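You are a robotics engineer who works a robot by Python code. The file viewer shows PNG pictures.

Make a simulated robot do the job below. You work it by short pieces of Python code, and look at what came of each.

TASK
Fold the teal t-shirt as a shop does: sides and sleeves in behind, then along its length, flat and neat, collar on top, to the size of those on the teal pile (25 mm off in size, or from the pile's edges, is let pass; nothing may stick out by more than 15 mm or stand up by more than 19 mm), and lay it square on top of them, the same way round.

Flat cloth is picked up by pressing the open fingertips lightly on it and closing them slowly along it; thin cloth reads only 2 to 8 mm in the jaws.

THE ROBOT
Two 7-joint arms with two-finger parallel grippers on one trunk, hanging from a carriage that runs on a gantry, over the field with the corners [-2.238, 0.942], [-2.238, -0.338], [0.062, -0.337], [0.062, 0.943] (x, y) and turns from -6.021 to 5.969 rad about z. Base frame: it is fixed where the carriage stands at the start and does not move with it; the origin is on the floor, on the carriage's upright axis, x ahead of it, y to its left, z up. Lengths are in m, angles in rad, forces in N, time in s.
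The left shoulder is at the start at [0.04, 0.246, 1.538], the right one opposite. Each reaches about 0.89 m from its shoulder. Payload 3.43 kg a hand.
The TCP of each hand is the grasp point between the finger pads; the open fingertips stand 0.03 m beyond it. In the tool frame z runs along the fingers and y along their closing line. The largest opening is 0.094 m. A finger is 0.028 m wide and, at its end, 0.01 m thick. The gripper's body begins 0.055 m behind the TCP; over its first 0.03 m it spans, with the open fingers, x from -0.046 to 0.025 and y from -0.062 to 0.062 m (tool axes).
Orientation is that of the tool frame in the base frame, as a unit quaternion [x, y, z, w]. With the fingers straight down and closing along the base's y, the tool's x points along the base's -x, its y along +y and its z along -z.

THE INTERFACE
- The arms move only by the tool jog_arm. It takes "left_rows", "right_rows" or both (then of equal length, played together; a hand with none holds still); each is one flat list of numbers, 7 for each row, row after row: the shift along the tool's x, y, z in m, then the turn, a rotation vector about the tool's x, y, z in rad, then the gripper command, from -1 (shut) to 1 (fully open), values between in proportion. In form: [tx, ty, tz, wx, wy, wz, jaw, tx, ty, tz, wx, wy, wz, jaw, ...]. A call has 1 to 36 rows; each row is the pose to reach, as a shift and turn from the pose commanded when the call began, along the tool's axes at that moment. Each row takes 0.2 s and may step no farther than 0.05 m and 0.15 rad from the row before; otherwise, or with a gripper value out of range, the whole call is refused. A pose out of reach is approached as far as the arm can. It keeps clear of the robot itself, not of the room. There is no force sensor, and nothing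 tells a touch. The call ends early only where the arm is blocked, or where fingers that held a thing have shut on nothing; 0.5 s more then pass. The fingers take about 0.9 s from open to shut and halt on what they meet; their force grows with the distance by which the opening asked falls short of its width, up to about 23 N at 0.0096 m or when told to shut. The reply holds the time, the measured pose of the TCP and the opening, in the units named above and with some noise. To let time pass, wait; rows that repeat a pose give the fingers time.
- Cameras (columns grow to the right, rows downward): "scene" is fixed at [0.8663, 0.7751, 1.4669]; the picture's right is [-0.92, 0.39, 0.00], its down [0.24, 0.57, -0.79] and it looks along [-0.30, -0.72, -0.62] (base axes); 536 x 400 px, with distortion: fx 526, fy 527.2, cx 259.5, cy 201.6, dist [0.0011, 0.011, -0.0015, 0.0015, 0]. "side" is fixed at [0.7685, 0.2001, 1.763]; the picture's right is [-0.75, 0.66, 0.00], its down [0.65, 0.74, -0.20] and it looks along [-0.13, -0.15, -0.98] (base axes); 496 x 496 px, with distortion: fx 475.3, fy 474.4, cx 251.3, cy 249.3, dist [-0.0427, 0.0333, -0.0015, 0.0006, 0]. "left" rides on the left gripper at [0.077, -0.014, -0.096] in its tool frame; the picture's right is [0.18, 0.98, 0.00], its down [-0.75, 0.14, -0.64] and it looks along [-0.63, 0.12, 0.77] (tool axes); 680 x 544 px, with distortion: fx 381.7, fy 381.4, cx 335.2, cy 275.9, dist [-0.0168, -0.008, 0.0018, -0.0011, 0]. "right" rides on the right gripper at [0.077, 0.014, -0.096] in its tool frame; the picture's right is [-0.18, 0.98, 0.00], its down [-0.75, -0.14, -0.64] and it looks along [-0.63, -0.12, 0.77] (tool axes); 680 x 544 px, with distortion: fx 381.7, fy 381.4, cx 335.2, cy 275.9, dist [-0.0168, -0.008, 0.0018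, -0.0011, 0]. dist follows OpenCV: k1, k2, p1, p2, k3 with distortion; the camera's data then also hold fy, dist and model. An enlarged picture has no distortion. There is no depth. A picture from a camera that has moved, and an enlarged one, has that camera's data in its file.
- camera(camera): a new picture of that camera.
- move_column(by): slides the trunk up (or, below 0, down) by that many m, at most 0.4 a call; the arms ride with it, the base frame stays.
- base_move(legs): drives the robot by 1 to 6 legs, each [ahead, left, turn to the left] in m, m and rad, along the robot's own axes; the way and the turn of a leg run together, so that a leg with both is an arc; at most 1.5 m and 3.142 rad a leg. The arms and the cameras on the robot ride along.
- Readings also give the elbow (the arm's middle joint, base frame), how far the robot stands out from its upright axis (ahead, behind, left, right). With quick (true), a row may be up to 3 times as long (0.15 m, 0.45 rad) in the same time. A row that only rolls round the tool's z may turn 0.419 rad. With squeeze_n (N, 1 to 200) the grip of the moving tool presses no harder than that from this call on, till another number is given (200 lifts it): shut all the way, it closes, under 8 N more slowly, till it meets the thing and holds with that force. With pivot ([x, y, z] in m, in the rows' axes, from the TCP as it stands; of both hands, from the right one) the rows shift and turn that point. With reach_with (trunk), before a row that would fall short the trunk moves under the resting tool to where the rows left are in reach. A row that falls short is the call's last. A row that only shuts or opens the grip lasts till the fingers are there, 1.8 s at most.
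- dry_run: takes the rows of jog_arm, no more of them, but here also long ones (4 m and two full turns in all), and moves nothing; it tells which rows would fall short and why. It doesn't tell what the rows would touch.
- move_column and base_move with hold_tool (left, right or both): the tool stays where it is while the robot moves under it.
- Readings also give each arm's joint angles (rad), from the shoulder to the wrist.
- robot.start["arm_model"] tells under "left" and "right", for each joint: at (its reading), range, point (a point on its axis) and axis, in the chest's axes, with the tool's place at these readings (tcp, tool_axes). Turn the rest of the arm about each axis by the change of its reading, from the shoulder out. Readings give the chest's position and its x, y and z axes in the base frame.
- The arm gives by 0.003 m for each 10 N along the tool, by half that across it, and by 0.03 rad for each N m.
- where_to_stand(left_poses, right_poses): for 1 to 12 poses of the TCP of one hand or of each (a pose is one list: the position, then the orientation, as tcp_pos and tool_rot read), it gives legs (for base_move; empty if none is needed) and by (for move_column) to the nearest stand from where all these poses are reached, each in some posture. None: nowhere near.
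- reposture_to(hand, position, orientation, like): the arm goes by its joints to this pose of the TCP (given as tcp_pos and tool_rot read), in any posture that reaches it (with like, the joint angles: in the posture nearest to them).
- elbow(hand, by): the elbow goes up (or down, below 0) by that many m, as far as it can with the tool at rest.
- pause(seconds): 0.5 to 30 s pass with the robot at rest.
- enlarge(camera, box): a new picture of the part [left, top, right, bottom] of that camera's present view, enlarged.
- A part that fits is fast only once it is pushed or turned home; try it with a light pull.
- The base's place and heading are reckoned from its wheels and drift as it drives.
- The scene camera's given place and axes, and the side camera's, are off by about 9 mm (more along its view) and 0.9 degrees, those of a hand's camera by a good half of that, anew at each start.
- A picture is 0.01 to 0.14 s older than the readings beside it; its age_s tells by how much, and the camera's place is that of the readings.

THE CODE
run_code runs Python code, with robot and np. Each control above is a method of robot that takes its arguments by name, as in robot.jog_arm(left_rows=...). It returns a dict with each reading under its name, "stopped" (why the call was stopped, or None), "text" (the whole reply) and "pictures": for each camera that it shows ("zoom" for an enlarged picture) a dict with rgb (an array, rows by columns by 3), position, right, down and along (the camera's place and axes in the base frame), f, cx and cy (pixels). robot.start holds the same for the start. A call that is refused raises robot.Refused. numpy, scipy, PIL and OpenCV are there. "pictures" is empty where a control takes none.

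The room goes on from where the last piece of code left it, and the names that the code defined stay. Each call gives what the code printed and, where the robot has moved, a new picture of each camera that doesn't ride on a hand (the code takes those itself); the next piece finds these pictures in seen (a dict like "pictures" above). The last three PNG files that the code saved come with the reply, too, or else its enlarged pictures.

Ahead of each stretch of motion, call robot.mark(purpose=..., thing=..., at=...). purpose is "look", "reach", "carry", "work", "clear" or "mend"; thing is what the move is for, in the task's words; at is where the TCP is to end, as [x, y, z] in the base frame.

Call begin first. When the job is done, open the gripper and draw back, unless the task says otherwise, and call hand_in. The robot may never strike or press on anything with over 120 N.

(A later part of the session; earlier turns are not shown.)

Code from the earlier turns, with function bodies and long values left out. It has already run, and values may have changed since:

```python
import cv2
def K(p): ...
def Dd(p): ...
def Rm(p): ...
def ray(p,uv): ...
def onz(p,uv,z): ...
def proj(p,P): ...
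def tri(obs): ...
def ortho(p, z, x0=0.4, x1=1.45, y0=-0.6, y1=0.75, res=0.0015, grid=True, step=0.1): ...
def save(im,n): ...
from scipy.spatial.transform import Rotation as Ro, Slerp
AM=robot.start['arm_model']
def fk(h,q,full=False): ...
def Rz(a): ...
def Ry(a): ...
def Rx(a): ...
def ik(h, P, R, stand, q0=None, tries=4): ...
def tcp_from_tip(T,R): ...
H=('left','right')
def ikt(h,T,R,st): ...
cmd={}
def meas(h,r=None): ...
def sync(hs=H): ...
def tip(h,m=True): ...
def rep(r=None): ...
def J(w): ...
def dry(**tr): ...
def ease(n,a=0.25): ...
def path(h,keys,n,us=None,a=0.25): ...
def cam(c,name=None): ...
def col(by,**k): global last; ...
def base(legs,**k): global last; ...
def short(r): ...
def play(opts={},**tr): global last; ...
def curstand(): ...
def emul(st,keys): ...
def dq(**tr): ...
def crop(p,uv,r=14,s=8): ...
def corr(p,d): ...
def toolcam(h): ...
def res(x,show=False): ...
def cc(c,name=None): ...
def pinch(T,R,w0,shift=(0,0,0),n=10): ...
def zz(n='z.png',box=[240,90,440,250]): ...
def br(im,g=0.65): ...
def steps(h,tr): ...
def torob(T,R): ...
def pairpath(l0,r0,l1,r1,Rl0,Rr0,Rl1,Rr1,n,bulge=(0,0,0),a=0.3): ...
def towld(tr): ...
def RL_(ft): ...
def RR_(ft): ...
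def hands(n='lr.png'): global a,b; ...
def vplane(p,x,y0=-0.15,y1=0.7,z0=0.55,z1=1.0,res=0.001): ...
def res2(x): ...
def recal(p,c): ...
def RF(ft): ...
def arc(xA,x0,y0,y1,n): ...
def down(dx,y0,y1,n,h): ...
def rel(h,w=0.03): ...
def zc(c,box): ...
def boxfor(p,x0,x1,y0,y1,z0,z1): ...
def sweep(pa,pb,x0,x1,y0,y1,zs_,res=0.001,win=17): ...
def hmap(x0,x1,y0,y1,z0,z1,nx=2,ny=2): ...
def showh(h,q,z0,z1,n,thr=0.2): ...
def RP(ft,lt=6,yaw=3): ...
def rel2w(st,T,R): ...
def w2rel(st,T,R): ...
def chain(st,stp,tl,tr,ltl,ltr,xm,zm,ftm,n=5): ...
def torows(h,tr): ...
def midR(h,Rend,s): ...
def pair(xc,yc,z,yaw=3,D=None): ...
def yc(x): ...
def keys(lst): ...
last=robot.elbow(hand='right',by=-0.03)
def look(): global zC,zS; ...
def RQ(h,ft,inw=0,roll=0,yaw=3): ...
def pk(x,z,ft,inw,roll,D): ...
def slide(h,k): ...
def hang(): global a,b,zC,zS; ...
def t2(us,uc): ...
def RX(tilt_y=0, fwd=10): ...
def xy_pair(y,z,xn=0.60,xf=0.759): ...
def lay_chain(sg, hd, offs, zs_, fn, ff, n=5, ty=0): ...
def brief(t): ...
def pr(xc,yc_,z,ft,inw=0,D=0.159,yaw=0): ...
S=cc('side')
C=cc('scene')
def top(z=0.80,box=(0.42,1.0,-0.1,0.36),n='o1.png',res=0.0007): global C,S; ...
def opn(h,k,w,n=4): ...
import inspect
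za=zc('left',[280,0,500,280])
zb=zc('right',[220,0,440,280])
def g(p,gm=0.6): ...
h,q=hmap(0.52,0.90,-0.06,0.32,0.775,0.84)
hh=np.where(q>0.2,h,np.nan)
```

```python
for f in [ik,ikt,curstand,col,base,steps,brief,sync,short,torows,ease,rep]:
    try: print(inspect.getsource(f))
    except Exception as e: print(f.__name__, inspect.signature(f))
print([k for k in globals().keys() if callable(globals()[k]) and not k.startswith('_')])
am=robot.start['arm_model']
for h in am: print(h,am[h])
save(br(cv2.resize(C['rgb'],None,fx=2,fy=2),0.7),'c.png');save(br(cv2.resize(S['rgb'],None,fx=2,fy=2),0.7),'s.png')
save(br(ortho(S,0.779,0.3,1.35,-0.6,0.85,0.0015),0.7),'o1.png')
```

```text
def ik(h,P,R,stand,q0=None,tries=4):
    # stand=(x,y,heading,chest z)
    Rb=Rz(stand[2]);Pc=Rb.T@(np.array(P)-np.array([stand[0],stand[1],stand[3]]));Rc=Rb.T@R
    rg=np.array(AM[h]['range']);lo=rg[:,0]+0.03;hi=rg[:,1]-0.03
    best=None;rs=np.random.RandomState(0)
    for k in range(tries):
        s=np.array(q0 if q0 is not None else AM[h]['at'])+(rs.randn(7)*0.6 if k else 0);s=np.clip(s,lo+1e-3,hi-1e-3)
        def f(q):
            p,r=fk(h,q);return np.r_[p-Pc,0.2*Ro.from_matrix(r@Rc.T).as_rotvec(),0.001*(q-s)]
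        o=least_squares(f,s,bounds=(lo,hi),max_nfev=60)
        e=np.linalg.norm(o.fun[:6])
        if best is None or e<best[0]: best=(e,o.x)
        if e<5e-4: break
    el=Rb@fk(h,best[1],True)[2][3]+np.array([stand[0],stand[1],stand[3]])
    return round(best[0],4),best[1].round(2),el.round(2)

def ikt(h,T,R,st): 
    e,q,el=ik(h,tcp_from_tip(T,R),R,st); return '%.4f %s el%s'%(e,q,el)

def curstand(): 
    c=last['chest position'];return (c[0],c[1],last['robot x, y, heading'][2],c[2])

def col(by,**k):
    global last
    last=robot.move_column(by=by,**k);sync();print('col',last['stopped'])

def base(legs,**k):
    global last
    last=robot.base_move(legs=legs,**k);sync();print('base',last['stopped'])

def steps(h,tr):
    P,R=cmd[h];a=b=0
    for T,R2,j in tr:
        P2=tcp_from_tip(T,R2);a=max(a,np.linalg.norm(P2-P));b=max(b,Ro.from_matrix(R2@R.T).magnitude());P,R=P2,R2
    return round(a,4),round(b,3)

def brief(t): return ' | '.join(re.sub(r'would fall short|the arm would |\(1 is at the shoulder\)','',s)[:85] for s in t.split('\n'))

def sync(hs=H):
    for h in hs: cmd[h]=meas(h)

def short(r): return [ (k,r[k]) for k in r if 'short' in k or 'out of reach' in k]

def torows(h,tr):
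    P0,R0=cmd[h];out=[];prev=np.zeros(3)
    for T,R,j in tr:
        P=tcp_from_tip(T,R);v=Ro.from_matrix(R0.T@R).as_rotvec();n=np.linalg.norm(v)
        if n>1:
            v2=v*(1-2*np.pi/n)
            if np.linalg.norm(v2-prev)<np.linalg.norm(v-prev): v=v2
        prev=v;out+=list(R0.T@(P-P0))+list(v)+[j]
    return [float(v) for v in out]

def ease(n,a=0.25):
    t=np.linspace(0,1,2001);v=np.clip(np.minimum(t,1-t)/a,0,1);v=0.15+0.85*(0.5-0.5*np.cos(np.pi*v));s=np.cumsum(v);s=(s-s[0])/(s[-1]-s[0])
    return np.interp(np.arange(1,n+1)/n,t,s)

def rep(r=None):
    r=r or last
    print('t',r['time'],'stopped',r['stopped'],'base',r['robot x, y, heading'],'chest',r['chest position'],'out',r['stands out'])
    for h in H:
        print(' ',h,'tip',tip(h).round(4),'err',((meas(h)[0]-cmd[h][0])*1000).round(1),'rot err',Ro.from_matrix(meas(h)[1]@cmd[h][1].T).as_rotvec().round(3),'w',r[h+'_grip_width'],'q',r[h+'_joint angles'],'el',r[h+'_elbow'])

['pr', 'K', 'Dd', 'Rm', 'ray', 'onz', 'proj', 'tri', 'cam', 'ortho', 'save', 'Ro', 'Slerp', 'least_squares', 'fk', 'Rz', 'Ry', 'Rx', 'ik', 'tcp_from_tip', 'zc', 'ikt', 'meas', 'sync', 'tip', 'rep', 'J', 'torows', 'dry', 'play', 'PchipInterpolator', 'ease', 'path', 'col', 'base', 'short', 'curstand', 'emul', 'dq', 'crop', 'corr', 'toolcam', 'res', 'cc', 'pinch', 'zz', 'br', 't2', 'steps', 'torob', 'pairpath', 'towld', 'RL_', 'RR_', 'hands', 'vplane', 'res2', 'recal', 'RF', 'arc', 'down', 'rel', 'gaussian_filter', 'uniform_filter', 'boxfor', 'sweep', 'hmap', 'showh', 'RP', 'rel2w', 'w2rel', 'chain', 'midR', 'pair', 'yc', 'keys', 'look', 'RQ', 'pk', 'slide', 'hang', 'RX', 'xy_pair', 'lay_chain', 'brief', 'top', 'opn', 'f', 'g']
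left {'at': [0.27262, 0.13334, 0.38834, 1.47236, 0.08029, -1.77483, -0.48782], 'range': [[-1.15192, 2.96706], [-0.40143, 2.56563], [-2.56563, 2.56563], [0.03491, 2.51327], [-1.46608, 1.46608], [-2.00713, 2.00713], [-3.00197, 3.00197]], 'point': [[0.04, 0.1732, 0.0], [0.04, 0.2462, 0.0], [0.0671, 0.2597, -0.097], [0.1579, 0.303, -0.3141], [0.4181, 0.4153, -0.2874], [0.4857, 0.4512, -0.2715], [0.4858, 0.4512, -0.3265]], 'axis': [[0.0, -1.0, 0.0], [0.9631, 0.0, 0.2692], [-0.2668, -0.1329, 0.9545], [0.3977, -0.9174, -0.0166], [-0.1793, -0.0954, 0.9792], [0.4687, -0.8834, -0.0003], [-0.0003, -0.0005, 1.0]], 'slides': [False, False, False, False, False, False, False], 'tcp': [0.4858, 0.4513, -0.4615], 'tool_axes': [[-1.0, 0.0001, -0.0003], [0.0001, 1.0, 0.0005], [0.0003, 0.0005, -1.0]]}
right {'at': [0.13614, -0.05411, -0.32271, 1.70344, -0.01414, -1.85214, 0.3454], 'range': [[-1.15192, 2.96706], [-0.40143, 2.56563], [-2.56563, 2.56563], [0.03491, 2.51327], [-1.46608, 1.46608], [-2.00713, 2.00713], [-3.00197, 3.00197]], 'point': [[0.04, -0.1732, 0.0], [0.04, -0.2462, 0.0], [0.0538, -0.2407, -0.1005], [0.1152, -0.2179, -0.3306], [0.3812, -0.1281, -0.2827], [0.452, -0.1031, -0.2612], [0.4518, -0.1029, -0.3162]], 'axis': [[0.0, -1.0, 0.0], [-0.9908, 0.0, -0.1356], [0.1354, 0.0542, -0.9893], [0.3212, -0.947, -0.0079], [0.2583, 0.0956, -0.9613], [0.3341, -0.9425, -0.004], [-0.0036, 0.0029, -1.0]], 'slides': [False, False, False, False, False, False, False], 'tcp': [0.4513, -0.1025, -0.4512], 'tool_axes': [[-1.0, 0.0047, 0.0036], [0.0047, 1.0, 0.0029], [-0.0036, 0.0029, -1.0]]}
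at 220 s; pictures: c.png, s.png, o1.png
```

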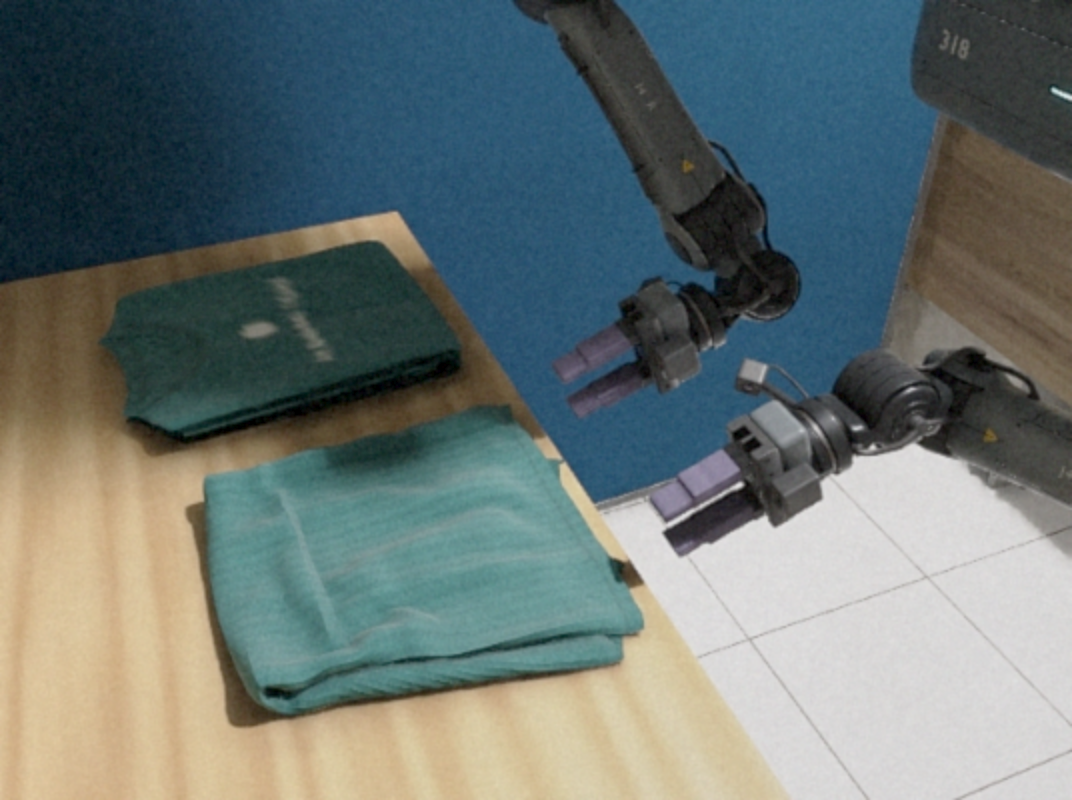

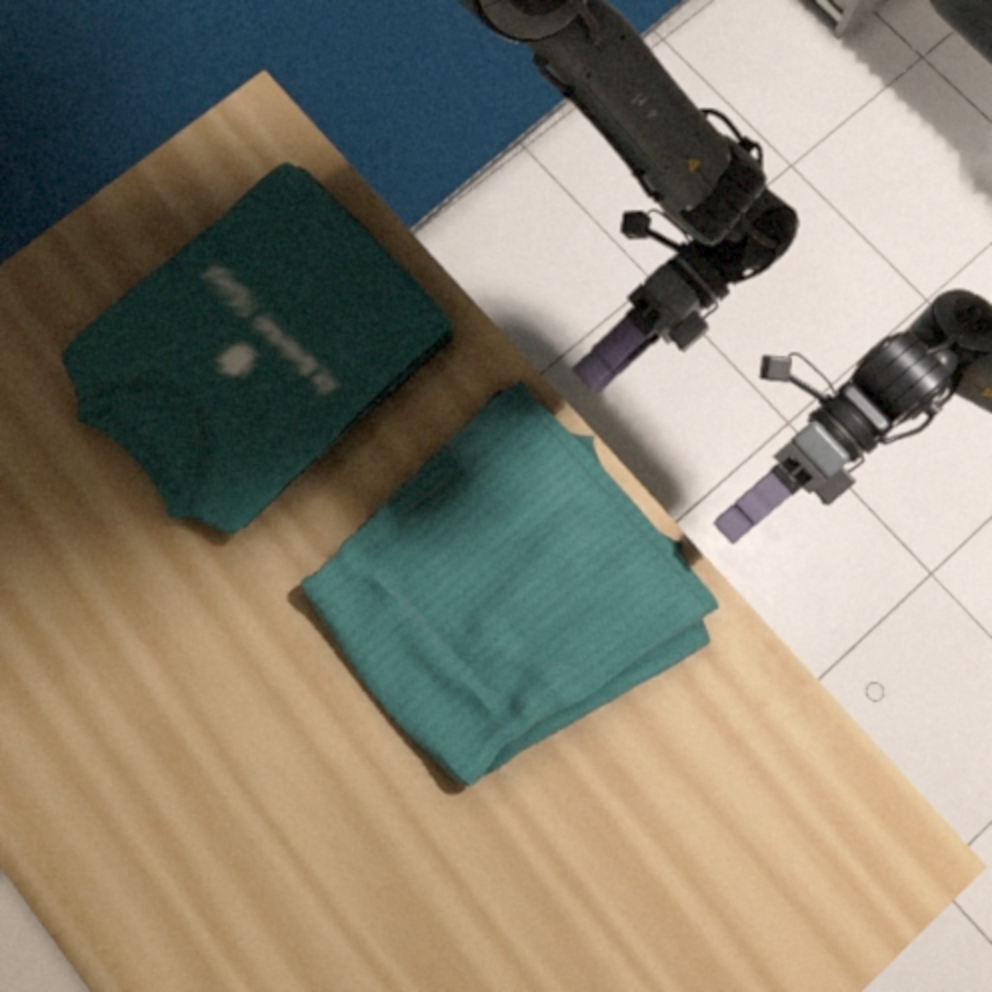

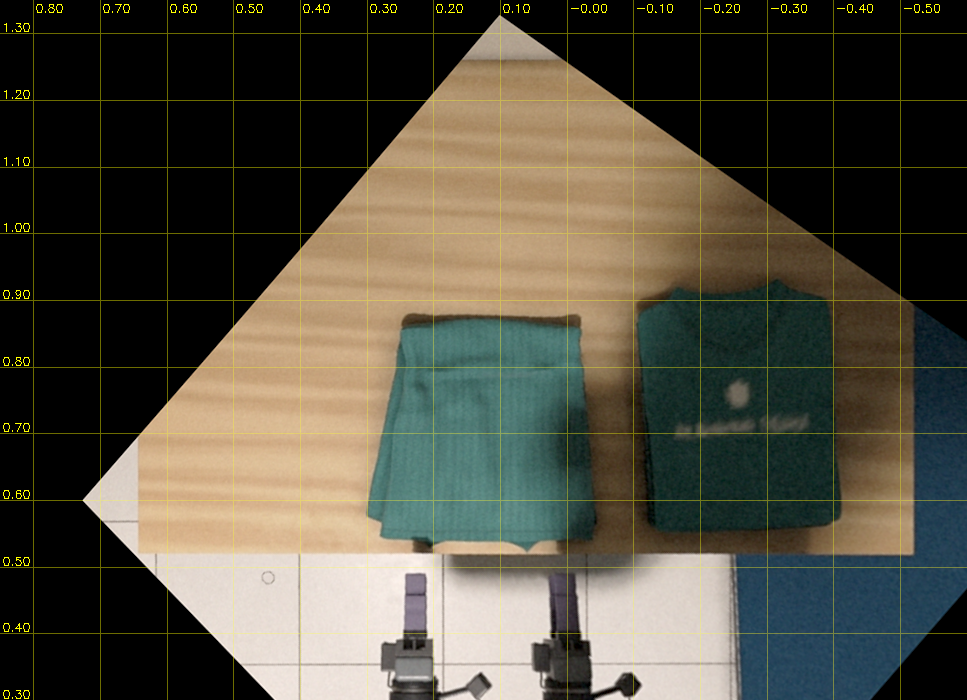

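```python
print([k for k in last.keys()])
def selfmotion(h,T,R,st,q0,n=24):
    # walk along the null space from q0 in both directions, no joint limits
    P=tcp_from_tip(np.array(T),R);Rb=Rz(st[2]);o=np.array([st[0],st[1],st[3]]);Pc=Rb.T@(P-o);Rc=Rb.T@R
    def f(q):
        p,r=fk(h,q);return np.r_[p-Pc,0.2*Ro.from_matrix(r@Rc.T).as_rotvec()]
    def Jc(q): 
        f0=f(q);return np.array([(f(q+1e-5*np.eye(7)[i])-f0)/1e-5 for i in range(7)]).T
    def solve(q):
        for _ in range(30):
            d=np.linalg.pinv(Jc(q))@f(q);q=q-d*min(1,0.3/(np.abs(d).max()+1e-9))
        return q
    q=solve(np.array(q0,float));out=[];rg=np.array(AM[h]['range'])
    for sg in (1,-1):
        qq=q.copy();v0=None;L=[]
        for k in range(n):
            v=np.linalg.svd(Jc(qq))[2][-1]
            if v0 is None: v=v*sg*np.sign(v[2]+1e-9)
            elif v@v0<0: v=-v
            v0=v;el=Rb@fk(h,qq,True)[2][3]+o
            L.append((qq.round(2),el.round(2),round(float(np.min(np.minimum(qq-rg[:,0],rg[:,1]-qq))),2)))
            qq=solve(qq+0.3*v)
        out=L[::-1]+out[1:] if sg==-1 else L
    return out
st=curstand();print(st)
for q,el,m in selfmotion('right',tip('right'),cmd['right'][1],st,last['right_joint angles'],20): print(q,el,m)
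```

```text
['stopped', 'text', 'time', 'left_tcp_pos', 'left_tool_rot', 'left_grip_width', 'left_joint angles', 'left_elbow', 'right_tcp_pos', 'right_tool_rot', 'right_grip_width', 'right_joint angles', 'right_elbow', "left joints allow a turn about the tool's z of", "right joints allow a turn about the tool's z of", 'trunk travel left (down, up)', 'robot x, y, heading', 'stands out', 'chest position', 'chest axes', 'pictures']
(0.0582, 0.121, 0.0, 1.2257)
[ 0.01 -0.85 -5.75  1.81  2.86 -2.67  0.76] [0.13 0.12 0.99] -3.19
[ 0.13 -0.94 -5.54  1.82  2.76 -2.63  0.67] [0.15 0.14 1.01] -2.98
[ 0.27 -1.01 -5.32  1.83  2.66 -2.59  0.6 ] [0.17 0.15 1.03] -2.75
[ 0.42 -1.05 -5.09  1.84  2.58 -2.55  0.54] [0.19 0.15 1.05] -2.53
[ 0.59 -1.07 -4.86  1.85  2.51 -2.51  0.49] [0.21 0.16 1.07] -2.3
[ 0.76 -1.07 -4.64  1.86  2.43 -2.46  0.45] [0.23 0.16 1.09] -2.07
[ 0.92 -1.05 -4.41  1.87  2.36 -2.42  0.41] [0.25 0.15 1.1 ] -1.84
[ 1.08 -1.01 -4.18  1.89  2.27 -2.36  0.37] [0.27 0.15 1.12] -1.62
[ 1.23 -0.94 -3.97  1.9   2.18 -2.3   0.33] [0.3  0.14 1.13] -1.4
[ 1.35 -0.85 -3.76  1.92  2.06 -2.22  0.3 ] [0.32 0.12 1.15] -1.19
[ 1.45 -0.73 -3.57  1.94  1.91 -2.13  0.28] [0.35 0.09 1.17] -1.01
[ 1.51 -0.6  -3.41  1.97  1.74 -2.04  0.28] [0.38 0.06 1.18] -0.84
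[ 1.55 -0.46 -3.27  2.    1.55 -1.96  0.31] [0.4  0.02 1.19] -0.7
[ 1.58 -0.33 -3.15  2.03  1.33 -1.89  0.38] [ 0.42 -0.02  1.2 ] -0.58
[ 1.6  -0.21 -3.04  2.05  1.1  -1.83  0.46] [ 0.43 -0.05  1.2 ] -0.47
[ 1.6  -0.11 -2.94  2.07  0.87 -1.8   0.57] [ 0.44 -0.08  1.21] -0.38
[ 1.6  -0.01 -2.85  2.09  0.63 -1.77  0.68] [ 0.44 -0.11  1.2 ] -0.28
[ 1.58  0.07 -2.75  2.1   0.38 -1.75  0.8 ] [ 0.44 -0.14  1.2 ] -0.19
[ 1.55  0.15 -2.66  2.11  0.14 -1.75  0.93] [ 0.43 -0.16  1.19] -0.09
[ 1.51  0.22 -2.56  2.11 -0.1  -1.75  1.05] [ 0.43 -0.18  1.18] 0.01
[ 1.46  0.28 -2.45  2.1  -0.34 -1.75  1.17] [ 0.42 -0.2   1.16] 0.12
[ 1.39  0.34 -2.34  2.09 -0.57 -1.77  1.29] [ 0.42 -0.22  1.15] 0.23
[ 1.31  0.38 -2.22  2.08 -0.81 -1.79  1.4 ] [ 0.41 -0.23  1.12] 0.22
[ 1.21  0.42 -2.09  2.06 -1.03 -1.82  1.5 ] [ 0.39 -0.24  1.1 ] 0.19
[ 1.1   0.44 -1.95  2.04 -1.24 -1.86  1.59] [ 0.38 -0.24  1.07] 0.14
[ 0.97  0.46 -1.8   2.01 -1.45 -1.92  1.66] [ 0.36 -0.25  1.04] 0.02
[ 0.83  0.47 -1.63  1.99 -1.63 -1.99  1.7 ] [ 0.33 -0.25  1.01] -0.17
[ 0.68  0.46 -1.46  1.96 -1.8  -2.07  1.72] [ 0.3  -0.25  0.98] -0.34
[ 0.54  0.43 -1.28  1.94 -1.96 -2.16  1.71] [ 0.27 -0.24  0.95] -0.49
[ 0.39  0.38 -1.09  1.91 -2.11 -2.25  1.69] [ 0.24 -0.22  0.93] -0.64
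[ 0.26  0.3  -0.91  1.89 -2.25 -2.34  1.64] [ 0.2  -0.2   0.91] -0.78
[ 0.14  0.2  -0.73  1.87 -2.39 -2.44  1.57] [ 0.17 -0.17  0.9 ] -0.92
[ 0.04  0.08 -0.56  1.85 -2.53 -2.52  1.49] [ 0.14 -0.14  0.89] -1.06
[-0.04 -0.06 -0.4   1.83 -2.67 -2.6   1.39] [ 0.11 -0.09  0.89] -1.21
[-0.09 -0.21 -0.24  1.82 -2.82 -2.66  1.27] [ 0.1  -0.05  0.89] -1.35
[-0.12 -0.37 -0.08  1.81 -2.97 -2.7   1.15] [ 0.09 -0.    0.91] -1.5
[-0.12 -0.53  0.09  1.8  -3.11 -2.71  1.02] [0.09 0.04 0.93] -1.64
[-0.09 -0.68  0.26  1.81 -3.25 -2.71  0.9 ] [0.1  0.08 0.95] -1.78
[-0.02 -0.81  0.46  1.81 -3.38 -2.68  0.79] [0.12 0.11 0.98] -1.91
at 220 s; pictures: none, as the robot has not moved
```

```python
def wfk(h,q,st):
    Rb=Rz(st[2]);o=np.array([st[0],st[1],st[3]]);p,r,pts=fk(h,np.array(q,float),True)
    return Rb@p+o,Rb@r,[Rb@x+o for x in pts]
st=curstand()
for ft,T in [(55,(0.58,0.0,0.87)),(55,(0.56,0.0,0.92))]:
    R=RQ('right',ft,0,0,0)
    sm=selfmotion('right',T,R,st,[-0.2,0.1,0,2.0,0,-0.6,1.5],8)
    print(ft,T)
    for q,el,m in sm: print('  ',q,el,m)
    q1=max(sm,key=lambda s:s[2])[0];q0=np.array(last['right_joint angles'])
    print('q1',q1)
    for s in np.linspace(0,1,11):
        p,r,pts=wfk('right',q0+(q1-q0)*s,st);print('   ',s.round(1),(p+0.03*r[:,2]).round(3),r[:,2].round(2),pts[3].round(2))
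print(last['trunk travel left (down, up)'])
```

```text
55 (0.58, 0.0, 0.87)
   [ 1.14  0.77 -1.76  2.11 -0.18 -1.33  0.32] [ 0.34 -0.34  1.11] 0.4
   [ 1.07  0.78 -1.74  2.11  0.01 -1.33  0.1 ] [ 0.33 -0.34  1.1 ] 0.4
   [ 1.    0.78 -1.71  2.11  0.21 -1.33 -0.11] [ 0.32 -0.34  1.08] 0.4
   [ 0.93  0.77 -1.67  2.11  0.4  -1.32 -0.32] [ 0.31 -0.34  1.06] 0.41
   [ 0.84  0.75 -1.61  2.1   0.58 -1.31 -0.54] [ 0.3  -0.33  1.05] 0.42
   [ 0.75  0.72 -1.53  2.09  0.74 -1.29 -0.75] [ 0.29 -0.33  1.02] 0.43
   [ 0.63  0.68 -1.42  2.08  0.87 -1.26 -0.96] [ 0.27 -0.31  1.  ] 0.43
   [ 0.5   0.62 -1.29  2.07  0.96 -1.22 -1.16] [ 0.25 -0.3   0.97] 0.44
   [ 0.37  0.54 -1.14  2.07  1.   -1.17 -1.35] [ 0.22 -0.28  0.95] 0.45
   [ 0.23  0.44 -0.98  2.07  1.   -1.11 -1.53] [ 0.19 -0.25  0.92] 0.45
   [ 0.11  0.32 -0.82  2.07  0.97 -1.05 -1.69] [ 0.16 -0.21  0.9 ] 0.44
   [ 0.    0.17 -0.67  2.08  0.91 -0.99 -1.85] [ 0.12 -0.16  0.89] 0.44
   [-0.09 -0.   -0.54  2.08  0.83 -0.92 -2.01] [ 0.09 -0.11  0.89] 0.4
   [-0.16 -0.19 -0.41  2.09  0.74 -0.86 -2.16] [ 0.07 -0.05  0.9 ] 0.21
   [-0.22 -0.38 -0.3   2.09  0.63 -0.81 -2.3 ] [0.06 0.01 0.92] 0.02
q1 [ 0.37  0.54 -1.14  2.07  1.   -1.17 -1.35]
    0.0 [0.505 0.021 0.837] [ 0.94 -0.   -0.34] [ 0.43 -0.18  1.18]
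    0.1 [0.48  0.066 0.821] [ 0.89  0.03 -0.46] [ 0.42 -0.19  1.14]
    0.2 [0.461 0.108 0.816] [ 0.83  0.07 -0.55] [ 0.41 -0.2   1.11]
    0.3 [0.452 0.142 0.821] [ 0.78  0.13 -0.62] [ 0.4  -0.21  1.08]
    0.4 [0.454 0.167 0.833] [ 0.74  0.18 -0.65] [ 0.38 -0.21  1.05]
    0.5 [0.466 0.178 0.847] [ 0.72  0.23 -0.66] [ 0.36 -0.22  1.03]
    0.6 [0.486 0.175 0.861] [ 0.72  0.25 -0.65] [ 0.33 -0.23  1.  ]
    0.7 [0.512 0.156 0.871] [ 0.74  0.24 -0.63] [ 0.31 -0.24  0.98]
    0.8 [0.54  0.12  0.877] [ 0.77  0.2  -0.61] [ 0.28 -0.25  0.97]
    0.9 [0.564 0.068 0.877] [ 0.8   0.12 -0.59] [ 0.25 -0.26  0.95]
    1.0 [0.58  0.003 0.872] [ 0.82  0.01 -0.57] [ 0.22 -0.27  0.95]
55 (0.56, 0.0, 0.92)
   [ 1.7   0.02 -2.82  2.09  2.35 -1.86 -1.05] [ 0.44 -0.12  1.24] -0.89
   [ 1.62  0.17 -2.66  2.1   2.24 -1.78 -1.16] [ 0.44 -0.17  1.21] -0.77
   [ 1.51  0.31 -2.49  2.11  2.12 -1.7  -1.26] [ 0.42 -0.21  1.18] -0.66
   [ 1.38  0.42 -2.31  2.13  2.   -1.63 -1.34] [ 0.41 -0.24  1.14] -0.54
   [ 1.24  0.5  -2.13  2.14  1.87 -1.56 -1.39] [ 0.39 -0.27  1.11] -0.4
   [ 1.12  0.56 -1.98  2.16  1.71 -1.5  -1.37] [ 0.36 -0.28  1.08] -0.24
   [ 1.04  0.62 -1.88  2.18  1.49 -1.47 -1.24] [ 0.35 -0.3   1.07] -0.03
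   [ 1.    0.67 -1.81  2.2   1.27 -1.45 -1.07] [ 0.33 -0.31  1.07] 0.2
   [ 0.97  0.72 -1.76  2.22  1.04 -1.45 -0.9 ] [ 0.32 -0.33  1.07] 0.29
   [ 0.95  0.76 -1.69  2.23  0.81 -1.44 -0.72] [ 0.31 -0.34  1.07] 0.28
   [ 0.92  0.79 -1.62  2.25  0.58 -1.44 -0.55] [ 0.3  -0.34  1.07] 0.27
   [ 0.89  0.81 -1.53  2.25  0.35 -1.43 -0.38] [ 0.3  -0.35  1.06] 0.26
   [ 0.85  0.82 -1.45  2.26  0.12 -1.43 -0.21] [ 0.29 -0.35  1.06] 0.26
   [ 0.82  0.81 -1.36  2.26 -0.11 -1.43 -0.04] [ 0.29 -0.35  1.06] 0.26
   [ 0.79  0.8  -1.28  2.25 -0.34 -1.43  0.13] [ 0.29 -0.35  1.05] 0.26
q1 [ 0.97  0.72 -1.76  2.22  1.04 -1.45 -0.9 ]
    0.0 [0.505 0.021 0.837] [ 0.94 -0.   -0.34] [ 0.43 -0.18  1.18]
    0.1 [0.495 0.036 0.831] [ 0.91 -0.02 -0.41] [ 0.42 -0.2   1.16]
    0.2 [0.489 0.049 0.83 ] [ 0.88 -0.02 -0.48] [ 0.42 -0.21  1.15]
    0.3 [0.486 0.061 0.834] [ 0.85 -0.02 -0.53] [ 0.41 -0.23  1.13]
    0.4 [0.488 0.068 0.84 ] [ 0.82 -0.01 -0.57] [ 0.4  -0.24  1.12]
    0.5 [0.494 0.072 0.849] [ 0.8   0.01 -0.6 ] [ 0.39 -0.26  1.11]
    0.6 [0.503 0.069 0.861] [ 0.79  0.02 -0.62] [ 0.38 -0.27  1.1 ]
    0.7 [0.515 0.061 0.874] [ 0.78  0.03 -0.62] [ 0.36 -0.28  1.09]
    0.8 [0.529 0.047 0.887] [ 0.79  0.03 -0.62] [ 0.35 -0.3   1.08]
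    0.9 [0.543 0.026 0.902] [ 0.8   0.02 -0.6 ] [ 0.34 -0.31  1.07]
    1.0 [ 0.557 -0.001  0.916] [ 0.81 -0.   -0.58] [ 0.32 -0.33  1.07]
[-0.378, 0.403]
at 220 s; pictures: none, as the robot has not moved
```

```python
def RQ0(h,ft,inw=0,roll=0,yaw=0): return RQ(h,ft,inw,roll,yaw)
YL,YR=0.255,-0.003
tr={}
for h,y in (('left',YL),('right',YR)):
    R=RQ0(h,50)
    tr[h]=path(h,[((0.565,y,0.842),RQ0(h,57),J(0.012)),((0.606,y,0.820),R,-1),((0.612,y,0.7955),R,-1)],11)
    print(steps(h,tr[h]))
print(brief(dq(**tr)))
full={h:tr[h]+[((0.612-0.07*s,y,0.7955),RQ0(h,50),-1) for s in ease(8)] for h,y in (('left',YL),('right',YR))}
print(brief(dq(**full)))
```

```text
(np.float64(0.0185), 0.054)
(np.float64(0.0181), 0.055)
every row is in reach
every row is in reach
at 220 s; pictures: scene, side
```

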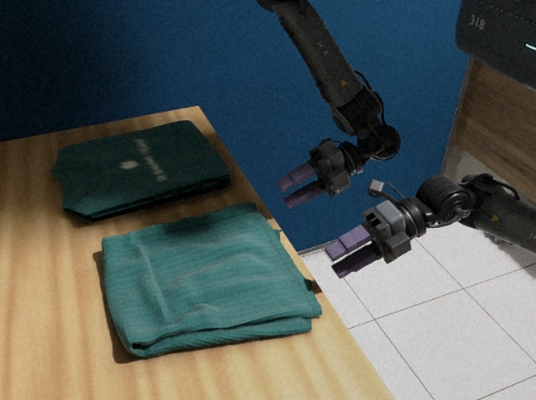

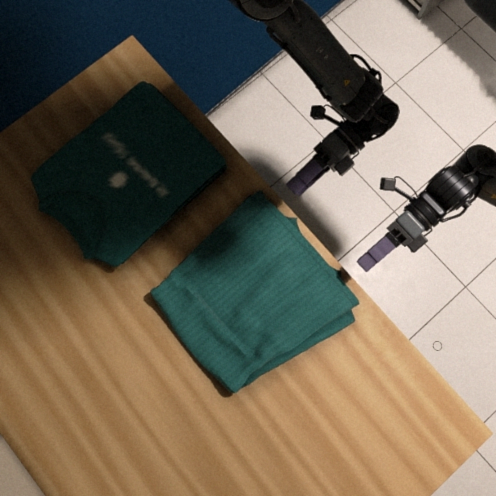

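```python
robot.mark(purpose='mend',thing='teal t-shirt',at=[0.589,0.126,0.815])
play(**tr);rep();hands()
```

```text
t 223.0 stopped None base [0.0571, 0.1215, 0.0] chest [0.0586, 0.1209, 1.225] out [0.56, 0.09, 0.45, 0.49]
  left tip [0.613  0.255  0.7963] err [ 1.  -0.1  0.8] rot err [0.    0.001 0.003] w 0.0 q [0.208, 0.456, -0.838, 1.864, 0.485, -1.056, 2.049] el [0.183, 0.495, 0.922]
  right tip [ 0.6123 -0.0022  0.7973] err [0.3 0.9 1.8] rot err [ 0.005  0.001 -0.007] w 0.0 q [1.323, 0.593, -2.019, 1.864, -0.415, -1.121, 0.759] el [0.383, -0.291, 1.139]
at 223 s; pictures: scene, side, lr.png
```

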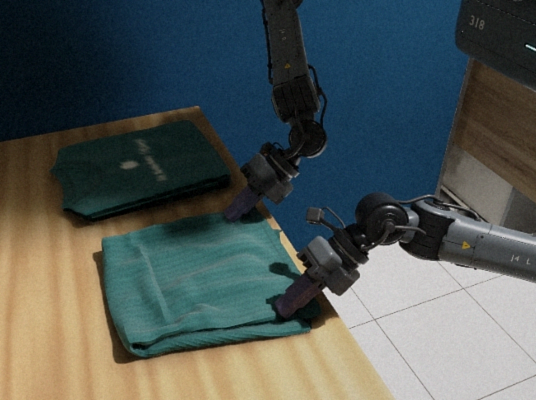

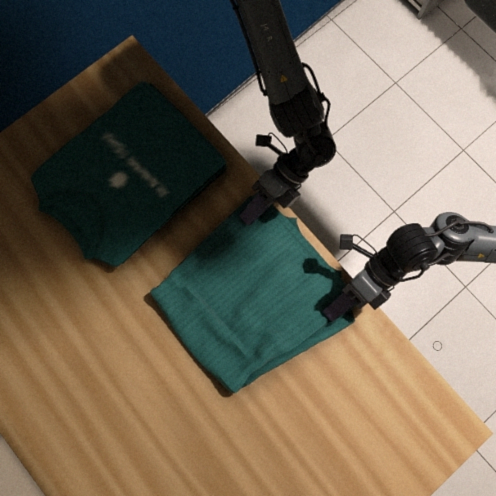

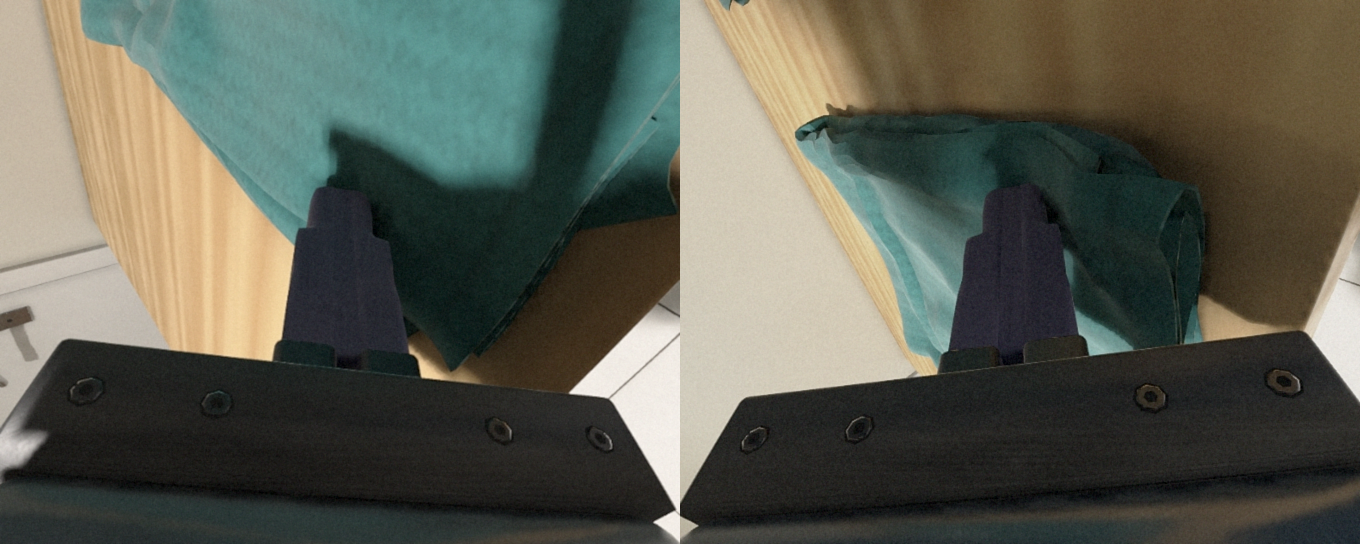

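```python
robot.mark(purpose='mend',thing='teal t-shirt',at=[0.519,0.126,0.814])
tr={h:[((0.612,y,0.7942),RQ0(h,50),-1)]+[((0.612-0.068*s,y,0.7942),RQ0(h,50),-1) for s in ease(8)] for h,y in (('left',YL),('right',YR))}
play(**tr);rep();hands();top(0.795,(0.40,0.90,-0.1,0.36))
```

```text
t 225.3 stopped None base [0.0571, 0.1215, 0.0] chest [0.0593, 0.1209, 1.2259] out [0.5, 0.09, 0.48, 0.5]
  left tip [0.547  0.255  0.7955] err [ 3.  -0.1  1.2] rot err [ 0.    -0.003  0.003] w 0.0 q [0.164, 0.553, -1.035, 2.014, 0.824, -1.059, 1.904] el [0.163, 0.522, 0.93]
  right tip [ 0.5467 -0.0018  0.7967] err [2.7 1.3 2.4] rot err [ 0.003 -0.003 -0.006] w 0.0 q [1.306, 0.623, -2.098, 2.035, -0.347, -1.286, 0.766] el [0.375, -0.301, 1.135]
at 227 s; pictures: scene, side, lr.png, o1.png, c.png
```

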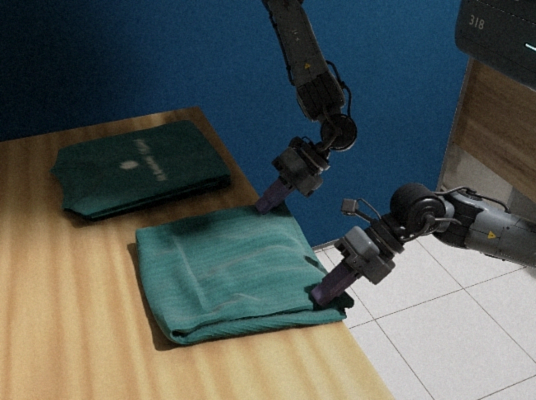

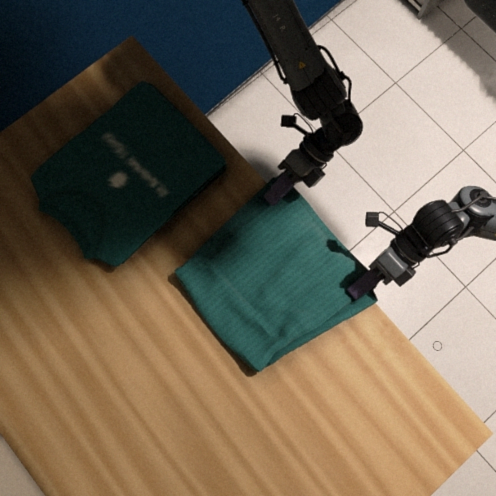

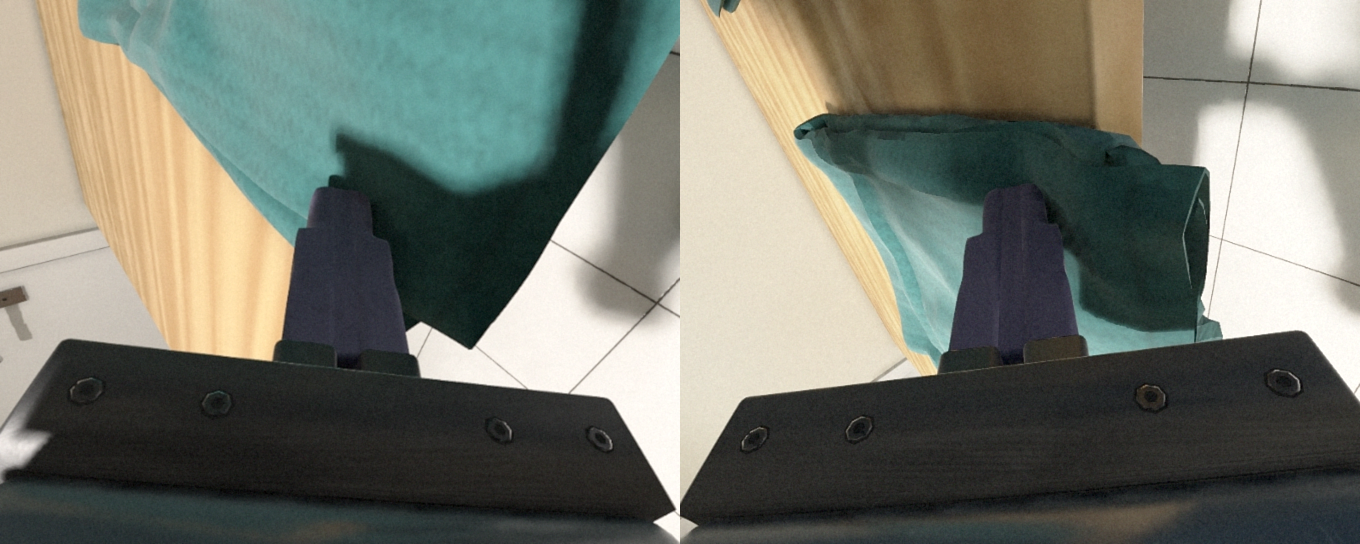

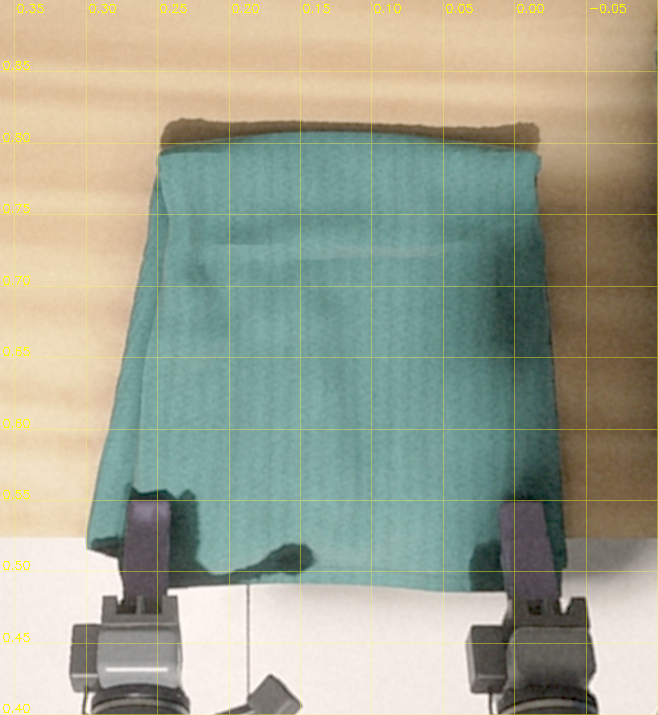

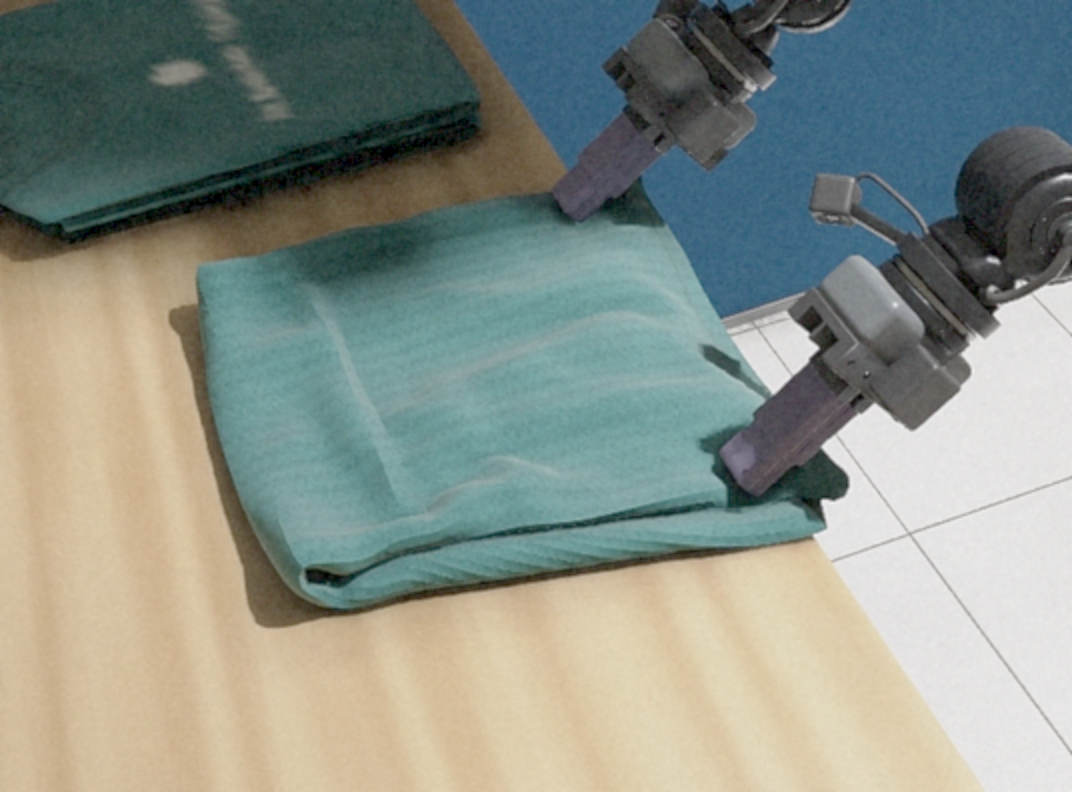

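```python
last=robot.elbow(hand='right',by=-0.19);rep()
tr={}
for h,y0,y in (('left',YL,0.248),('right',YR,-0.005)):
    tr[h]=path(h,[((0.535,y0,0.822),RQ0(h,53),-1),((0.47,y,0.825),RQ0(h,72),J(0.03)),((0.445,y,0.800),RQ0(h,88),J(0.05))],12)
    print(steps(h,tr[h]))
print(brief(dq(**tr)))
st=curstand()
for h in H:
    for cz in (1.225,1.3,1.35):
        T,R,_=tr[h][-1]
        sm=selfmotion(h,T,R,(st[0],st[1],0,cz),last[h+'_joint angles'],8)
        print(h,cz,[ (list(q),m) for q,el,m in sm if m==max(s[2] for s in sm)][:1], 'valid el z',[el[2] for q,el,m in sm if m>0])
```

```text
t 231.8 stopped None base [0.0571, 0.1214, 0.0] chest [0.0591, 0.1208, 1.2257] out [0.49, 0.09, 0.48, 0.49]
  left tip [0.5459 0.2548 0.7952] err [ 1.8 -0.3  0.8] rot err [ 0.    -0.008  0.003] w 0.0 q [0.176, 0.562, -1.054, 2.014, 0.836, -1.061, 1.913] el [0.166, 0.525, 0.932]
  right tip [ 0.5454 -0.0015  0.7965] err [1.4 1.5 2.3] rot err [ 0.002  0.001 -0.002] w 0.0 q [0.305, 0.593, -1.211, 2.005, 0.88, -1.121, -1.14] el [0.198, -0.291, 0.946]
(np.float64(0.0172), 0.103)
(np.float64(0.0172), 0.103)
every row is in reach
left 1.225 [([np.float64(-0.49), np.float64(0.28), np.float64(-0.72), np.float64(1.89), np.float64(0.78), np.float64(0.22), np.float64(1.64)], 0.63)] valid el z [np.float64(0.92), np.float64(0.91), np.float64(0.91), np.float64(0.92), np.float64(0.92), np.float64(0.93), np.float64(0.94), np.float64(0.95)]
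left 1.3 [([np.float64(-0.44), np.float64(0.2), np.float64(-0.68), np.float64(1.59), np.float64(0.76), np.float64(0.38), np.float64(1.77)], 0.6)] valid el z [np.float64(0.98), np.float64(0.98), np.float64(0.98), np.float64(0.98), np.float64(0.98), np.float64(0.99), np.float64(1.0), np.float64(1.01)]
left 1.35 [([np.float64(-0.3), np.float64(0.19), np.float64(-0.81), np.float64(1.32), np.float64(0.93), np.float64(0.42), np.float64(1.97)], 0.53)] valid el z [np.float64(1.02), np.float64(1.02), np.float64(1.02), np.float64(1.02), np.float64(1.03), np.float64(1.03), np.float64(1.04), np.float64(1.04)]
right 1.225 [([np.float64(-0.48), np.float64(0.29), np.float64(-0.74), np.float64(1.88), np.float64(0.8), np.float64(0.22), np.float64(-1.5)], 0.63)] valid el z [np.float64(0.92), np.float64(0.91), np.float64(0.91), np.float64(0.92), np.float64(0.92), np.float64(0.93), np.float64(0.94)]
right 1.3 [([np.float64(-0.43), np.float64(0.19), np.float64(-0.69), np.float64(1.59), np.float64(0.76), np.float64(0.38), np.float64(-1.38)], 0.6)] valid el z [np.float64(0.98), np.float64(0.98), np.float64(0.98), np.float64(0.98), np.float64(0.98), np.float64(0.99), np.float64(1.0)]
right 1.35 [([np.float64(-0.3), np.float64(0.19), np.float64(-0.82), np.float64(1.32), np.float64(0.94), np.float64(0.42), np.float64(-1.17)], 0.53)] valid el z [np.float64(1.02), np.float64(1.02), np.float64(1.02), np.float64(1.02), np.float64(1.03), np.float64(1.03), np.float64(1.04)]
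at 232 s; pictures: scene, side
```

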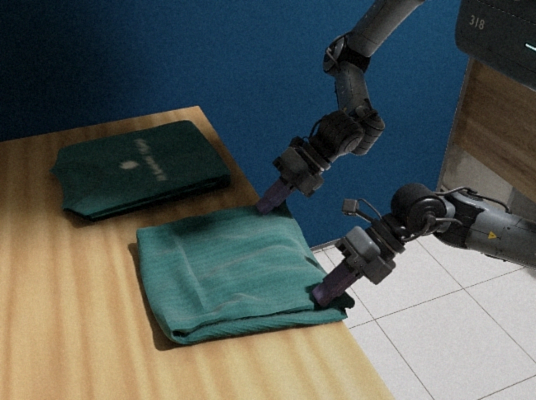

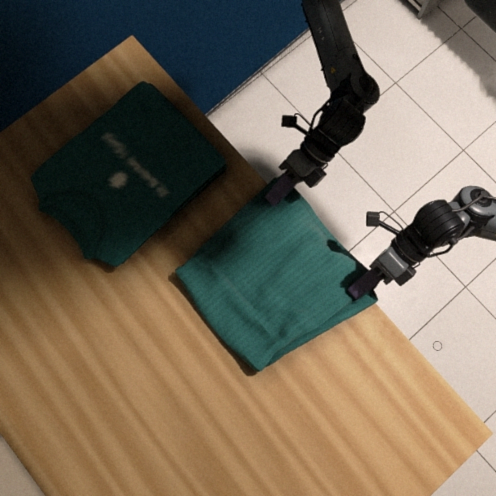

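```python
tr={}
for h,y0,y in (('left',YL,0.250),('right',YR,-0.006)):
    tr[h]=path(h,[((0.535,y0,0.826),RQ0(h,53),-1),((0.472,y,0.832),RQ0(h,72),J(0.022)),((0.450,y,0.790),RQ0(h,88),J(0.05))],12)
print(brief(dq(**tr)))
robot.mark(purpose='mend',thing='hem of the teal t-shirt',at=[0.42,0.122,0.791])
play(**tr);rep();hands()
za=zc('left',[230,0,480,300]);zb=zc('right',[220,0,470,300])
save(np.rot90(cv2.resize(g(za),None,fx=1.5,fy=1.5),-1),'za.png');save(np.rot90(cv2.resize(g(zb),None,fx=1.5,fy=1.5),-1),'zb.png')
```

```text
every row is in reach
t 235.1 stopped None base [0.0571, 0.1215, 0.0] chest [0.0583, 0.121, 1.2251] out [0.39, 0.09, 0.45, 0.45]
  left tip [0.4503 0.2498 0.7893] err [ 0.3 -0.3 -0.7] rot err [-0.002 -0.001  0.004] w 0.0508 q [-0.173, 0.463, -1.157, 1.78, 1.206, 0.051, 1.841] el [0.056, 0.493, 0.912]
  right tip [ 0.4496 -0.0045  0.7909] err [-0.4  1.6  1.1] rot err [ 0.001  0.004 -0.005] w 0.0482 q [-0.168, 0.459, -1.169, 1.787, 1.215, 0.04, -1.309] el [0.058, -0.249, 0.911]
at 235 s; pictures: scene, side, lr.png, za.png, zb.png
```

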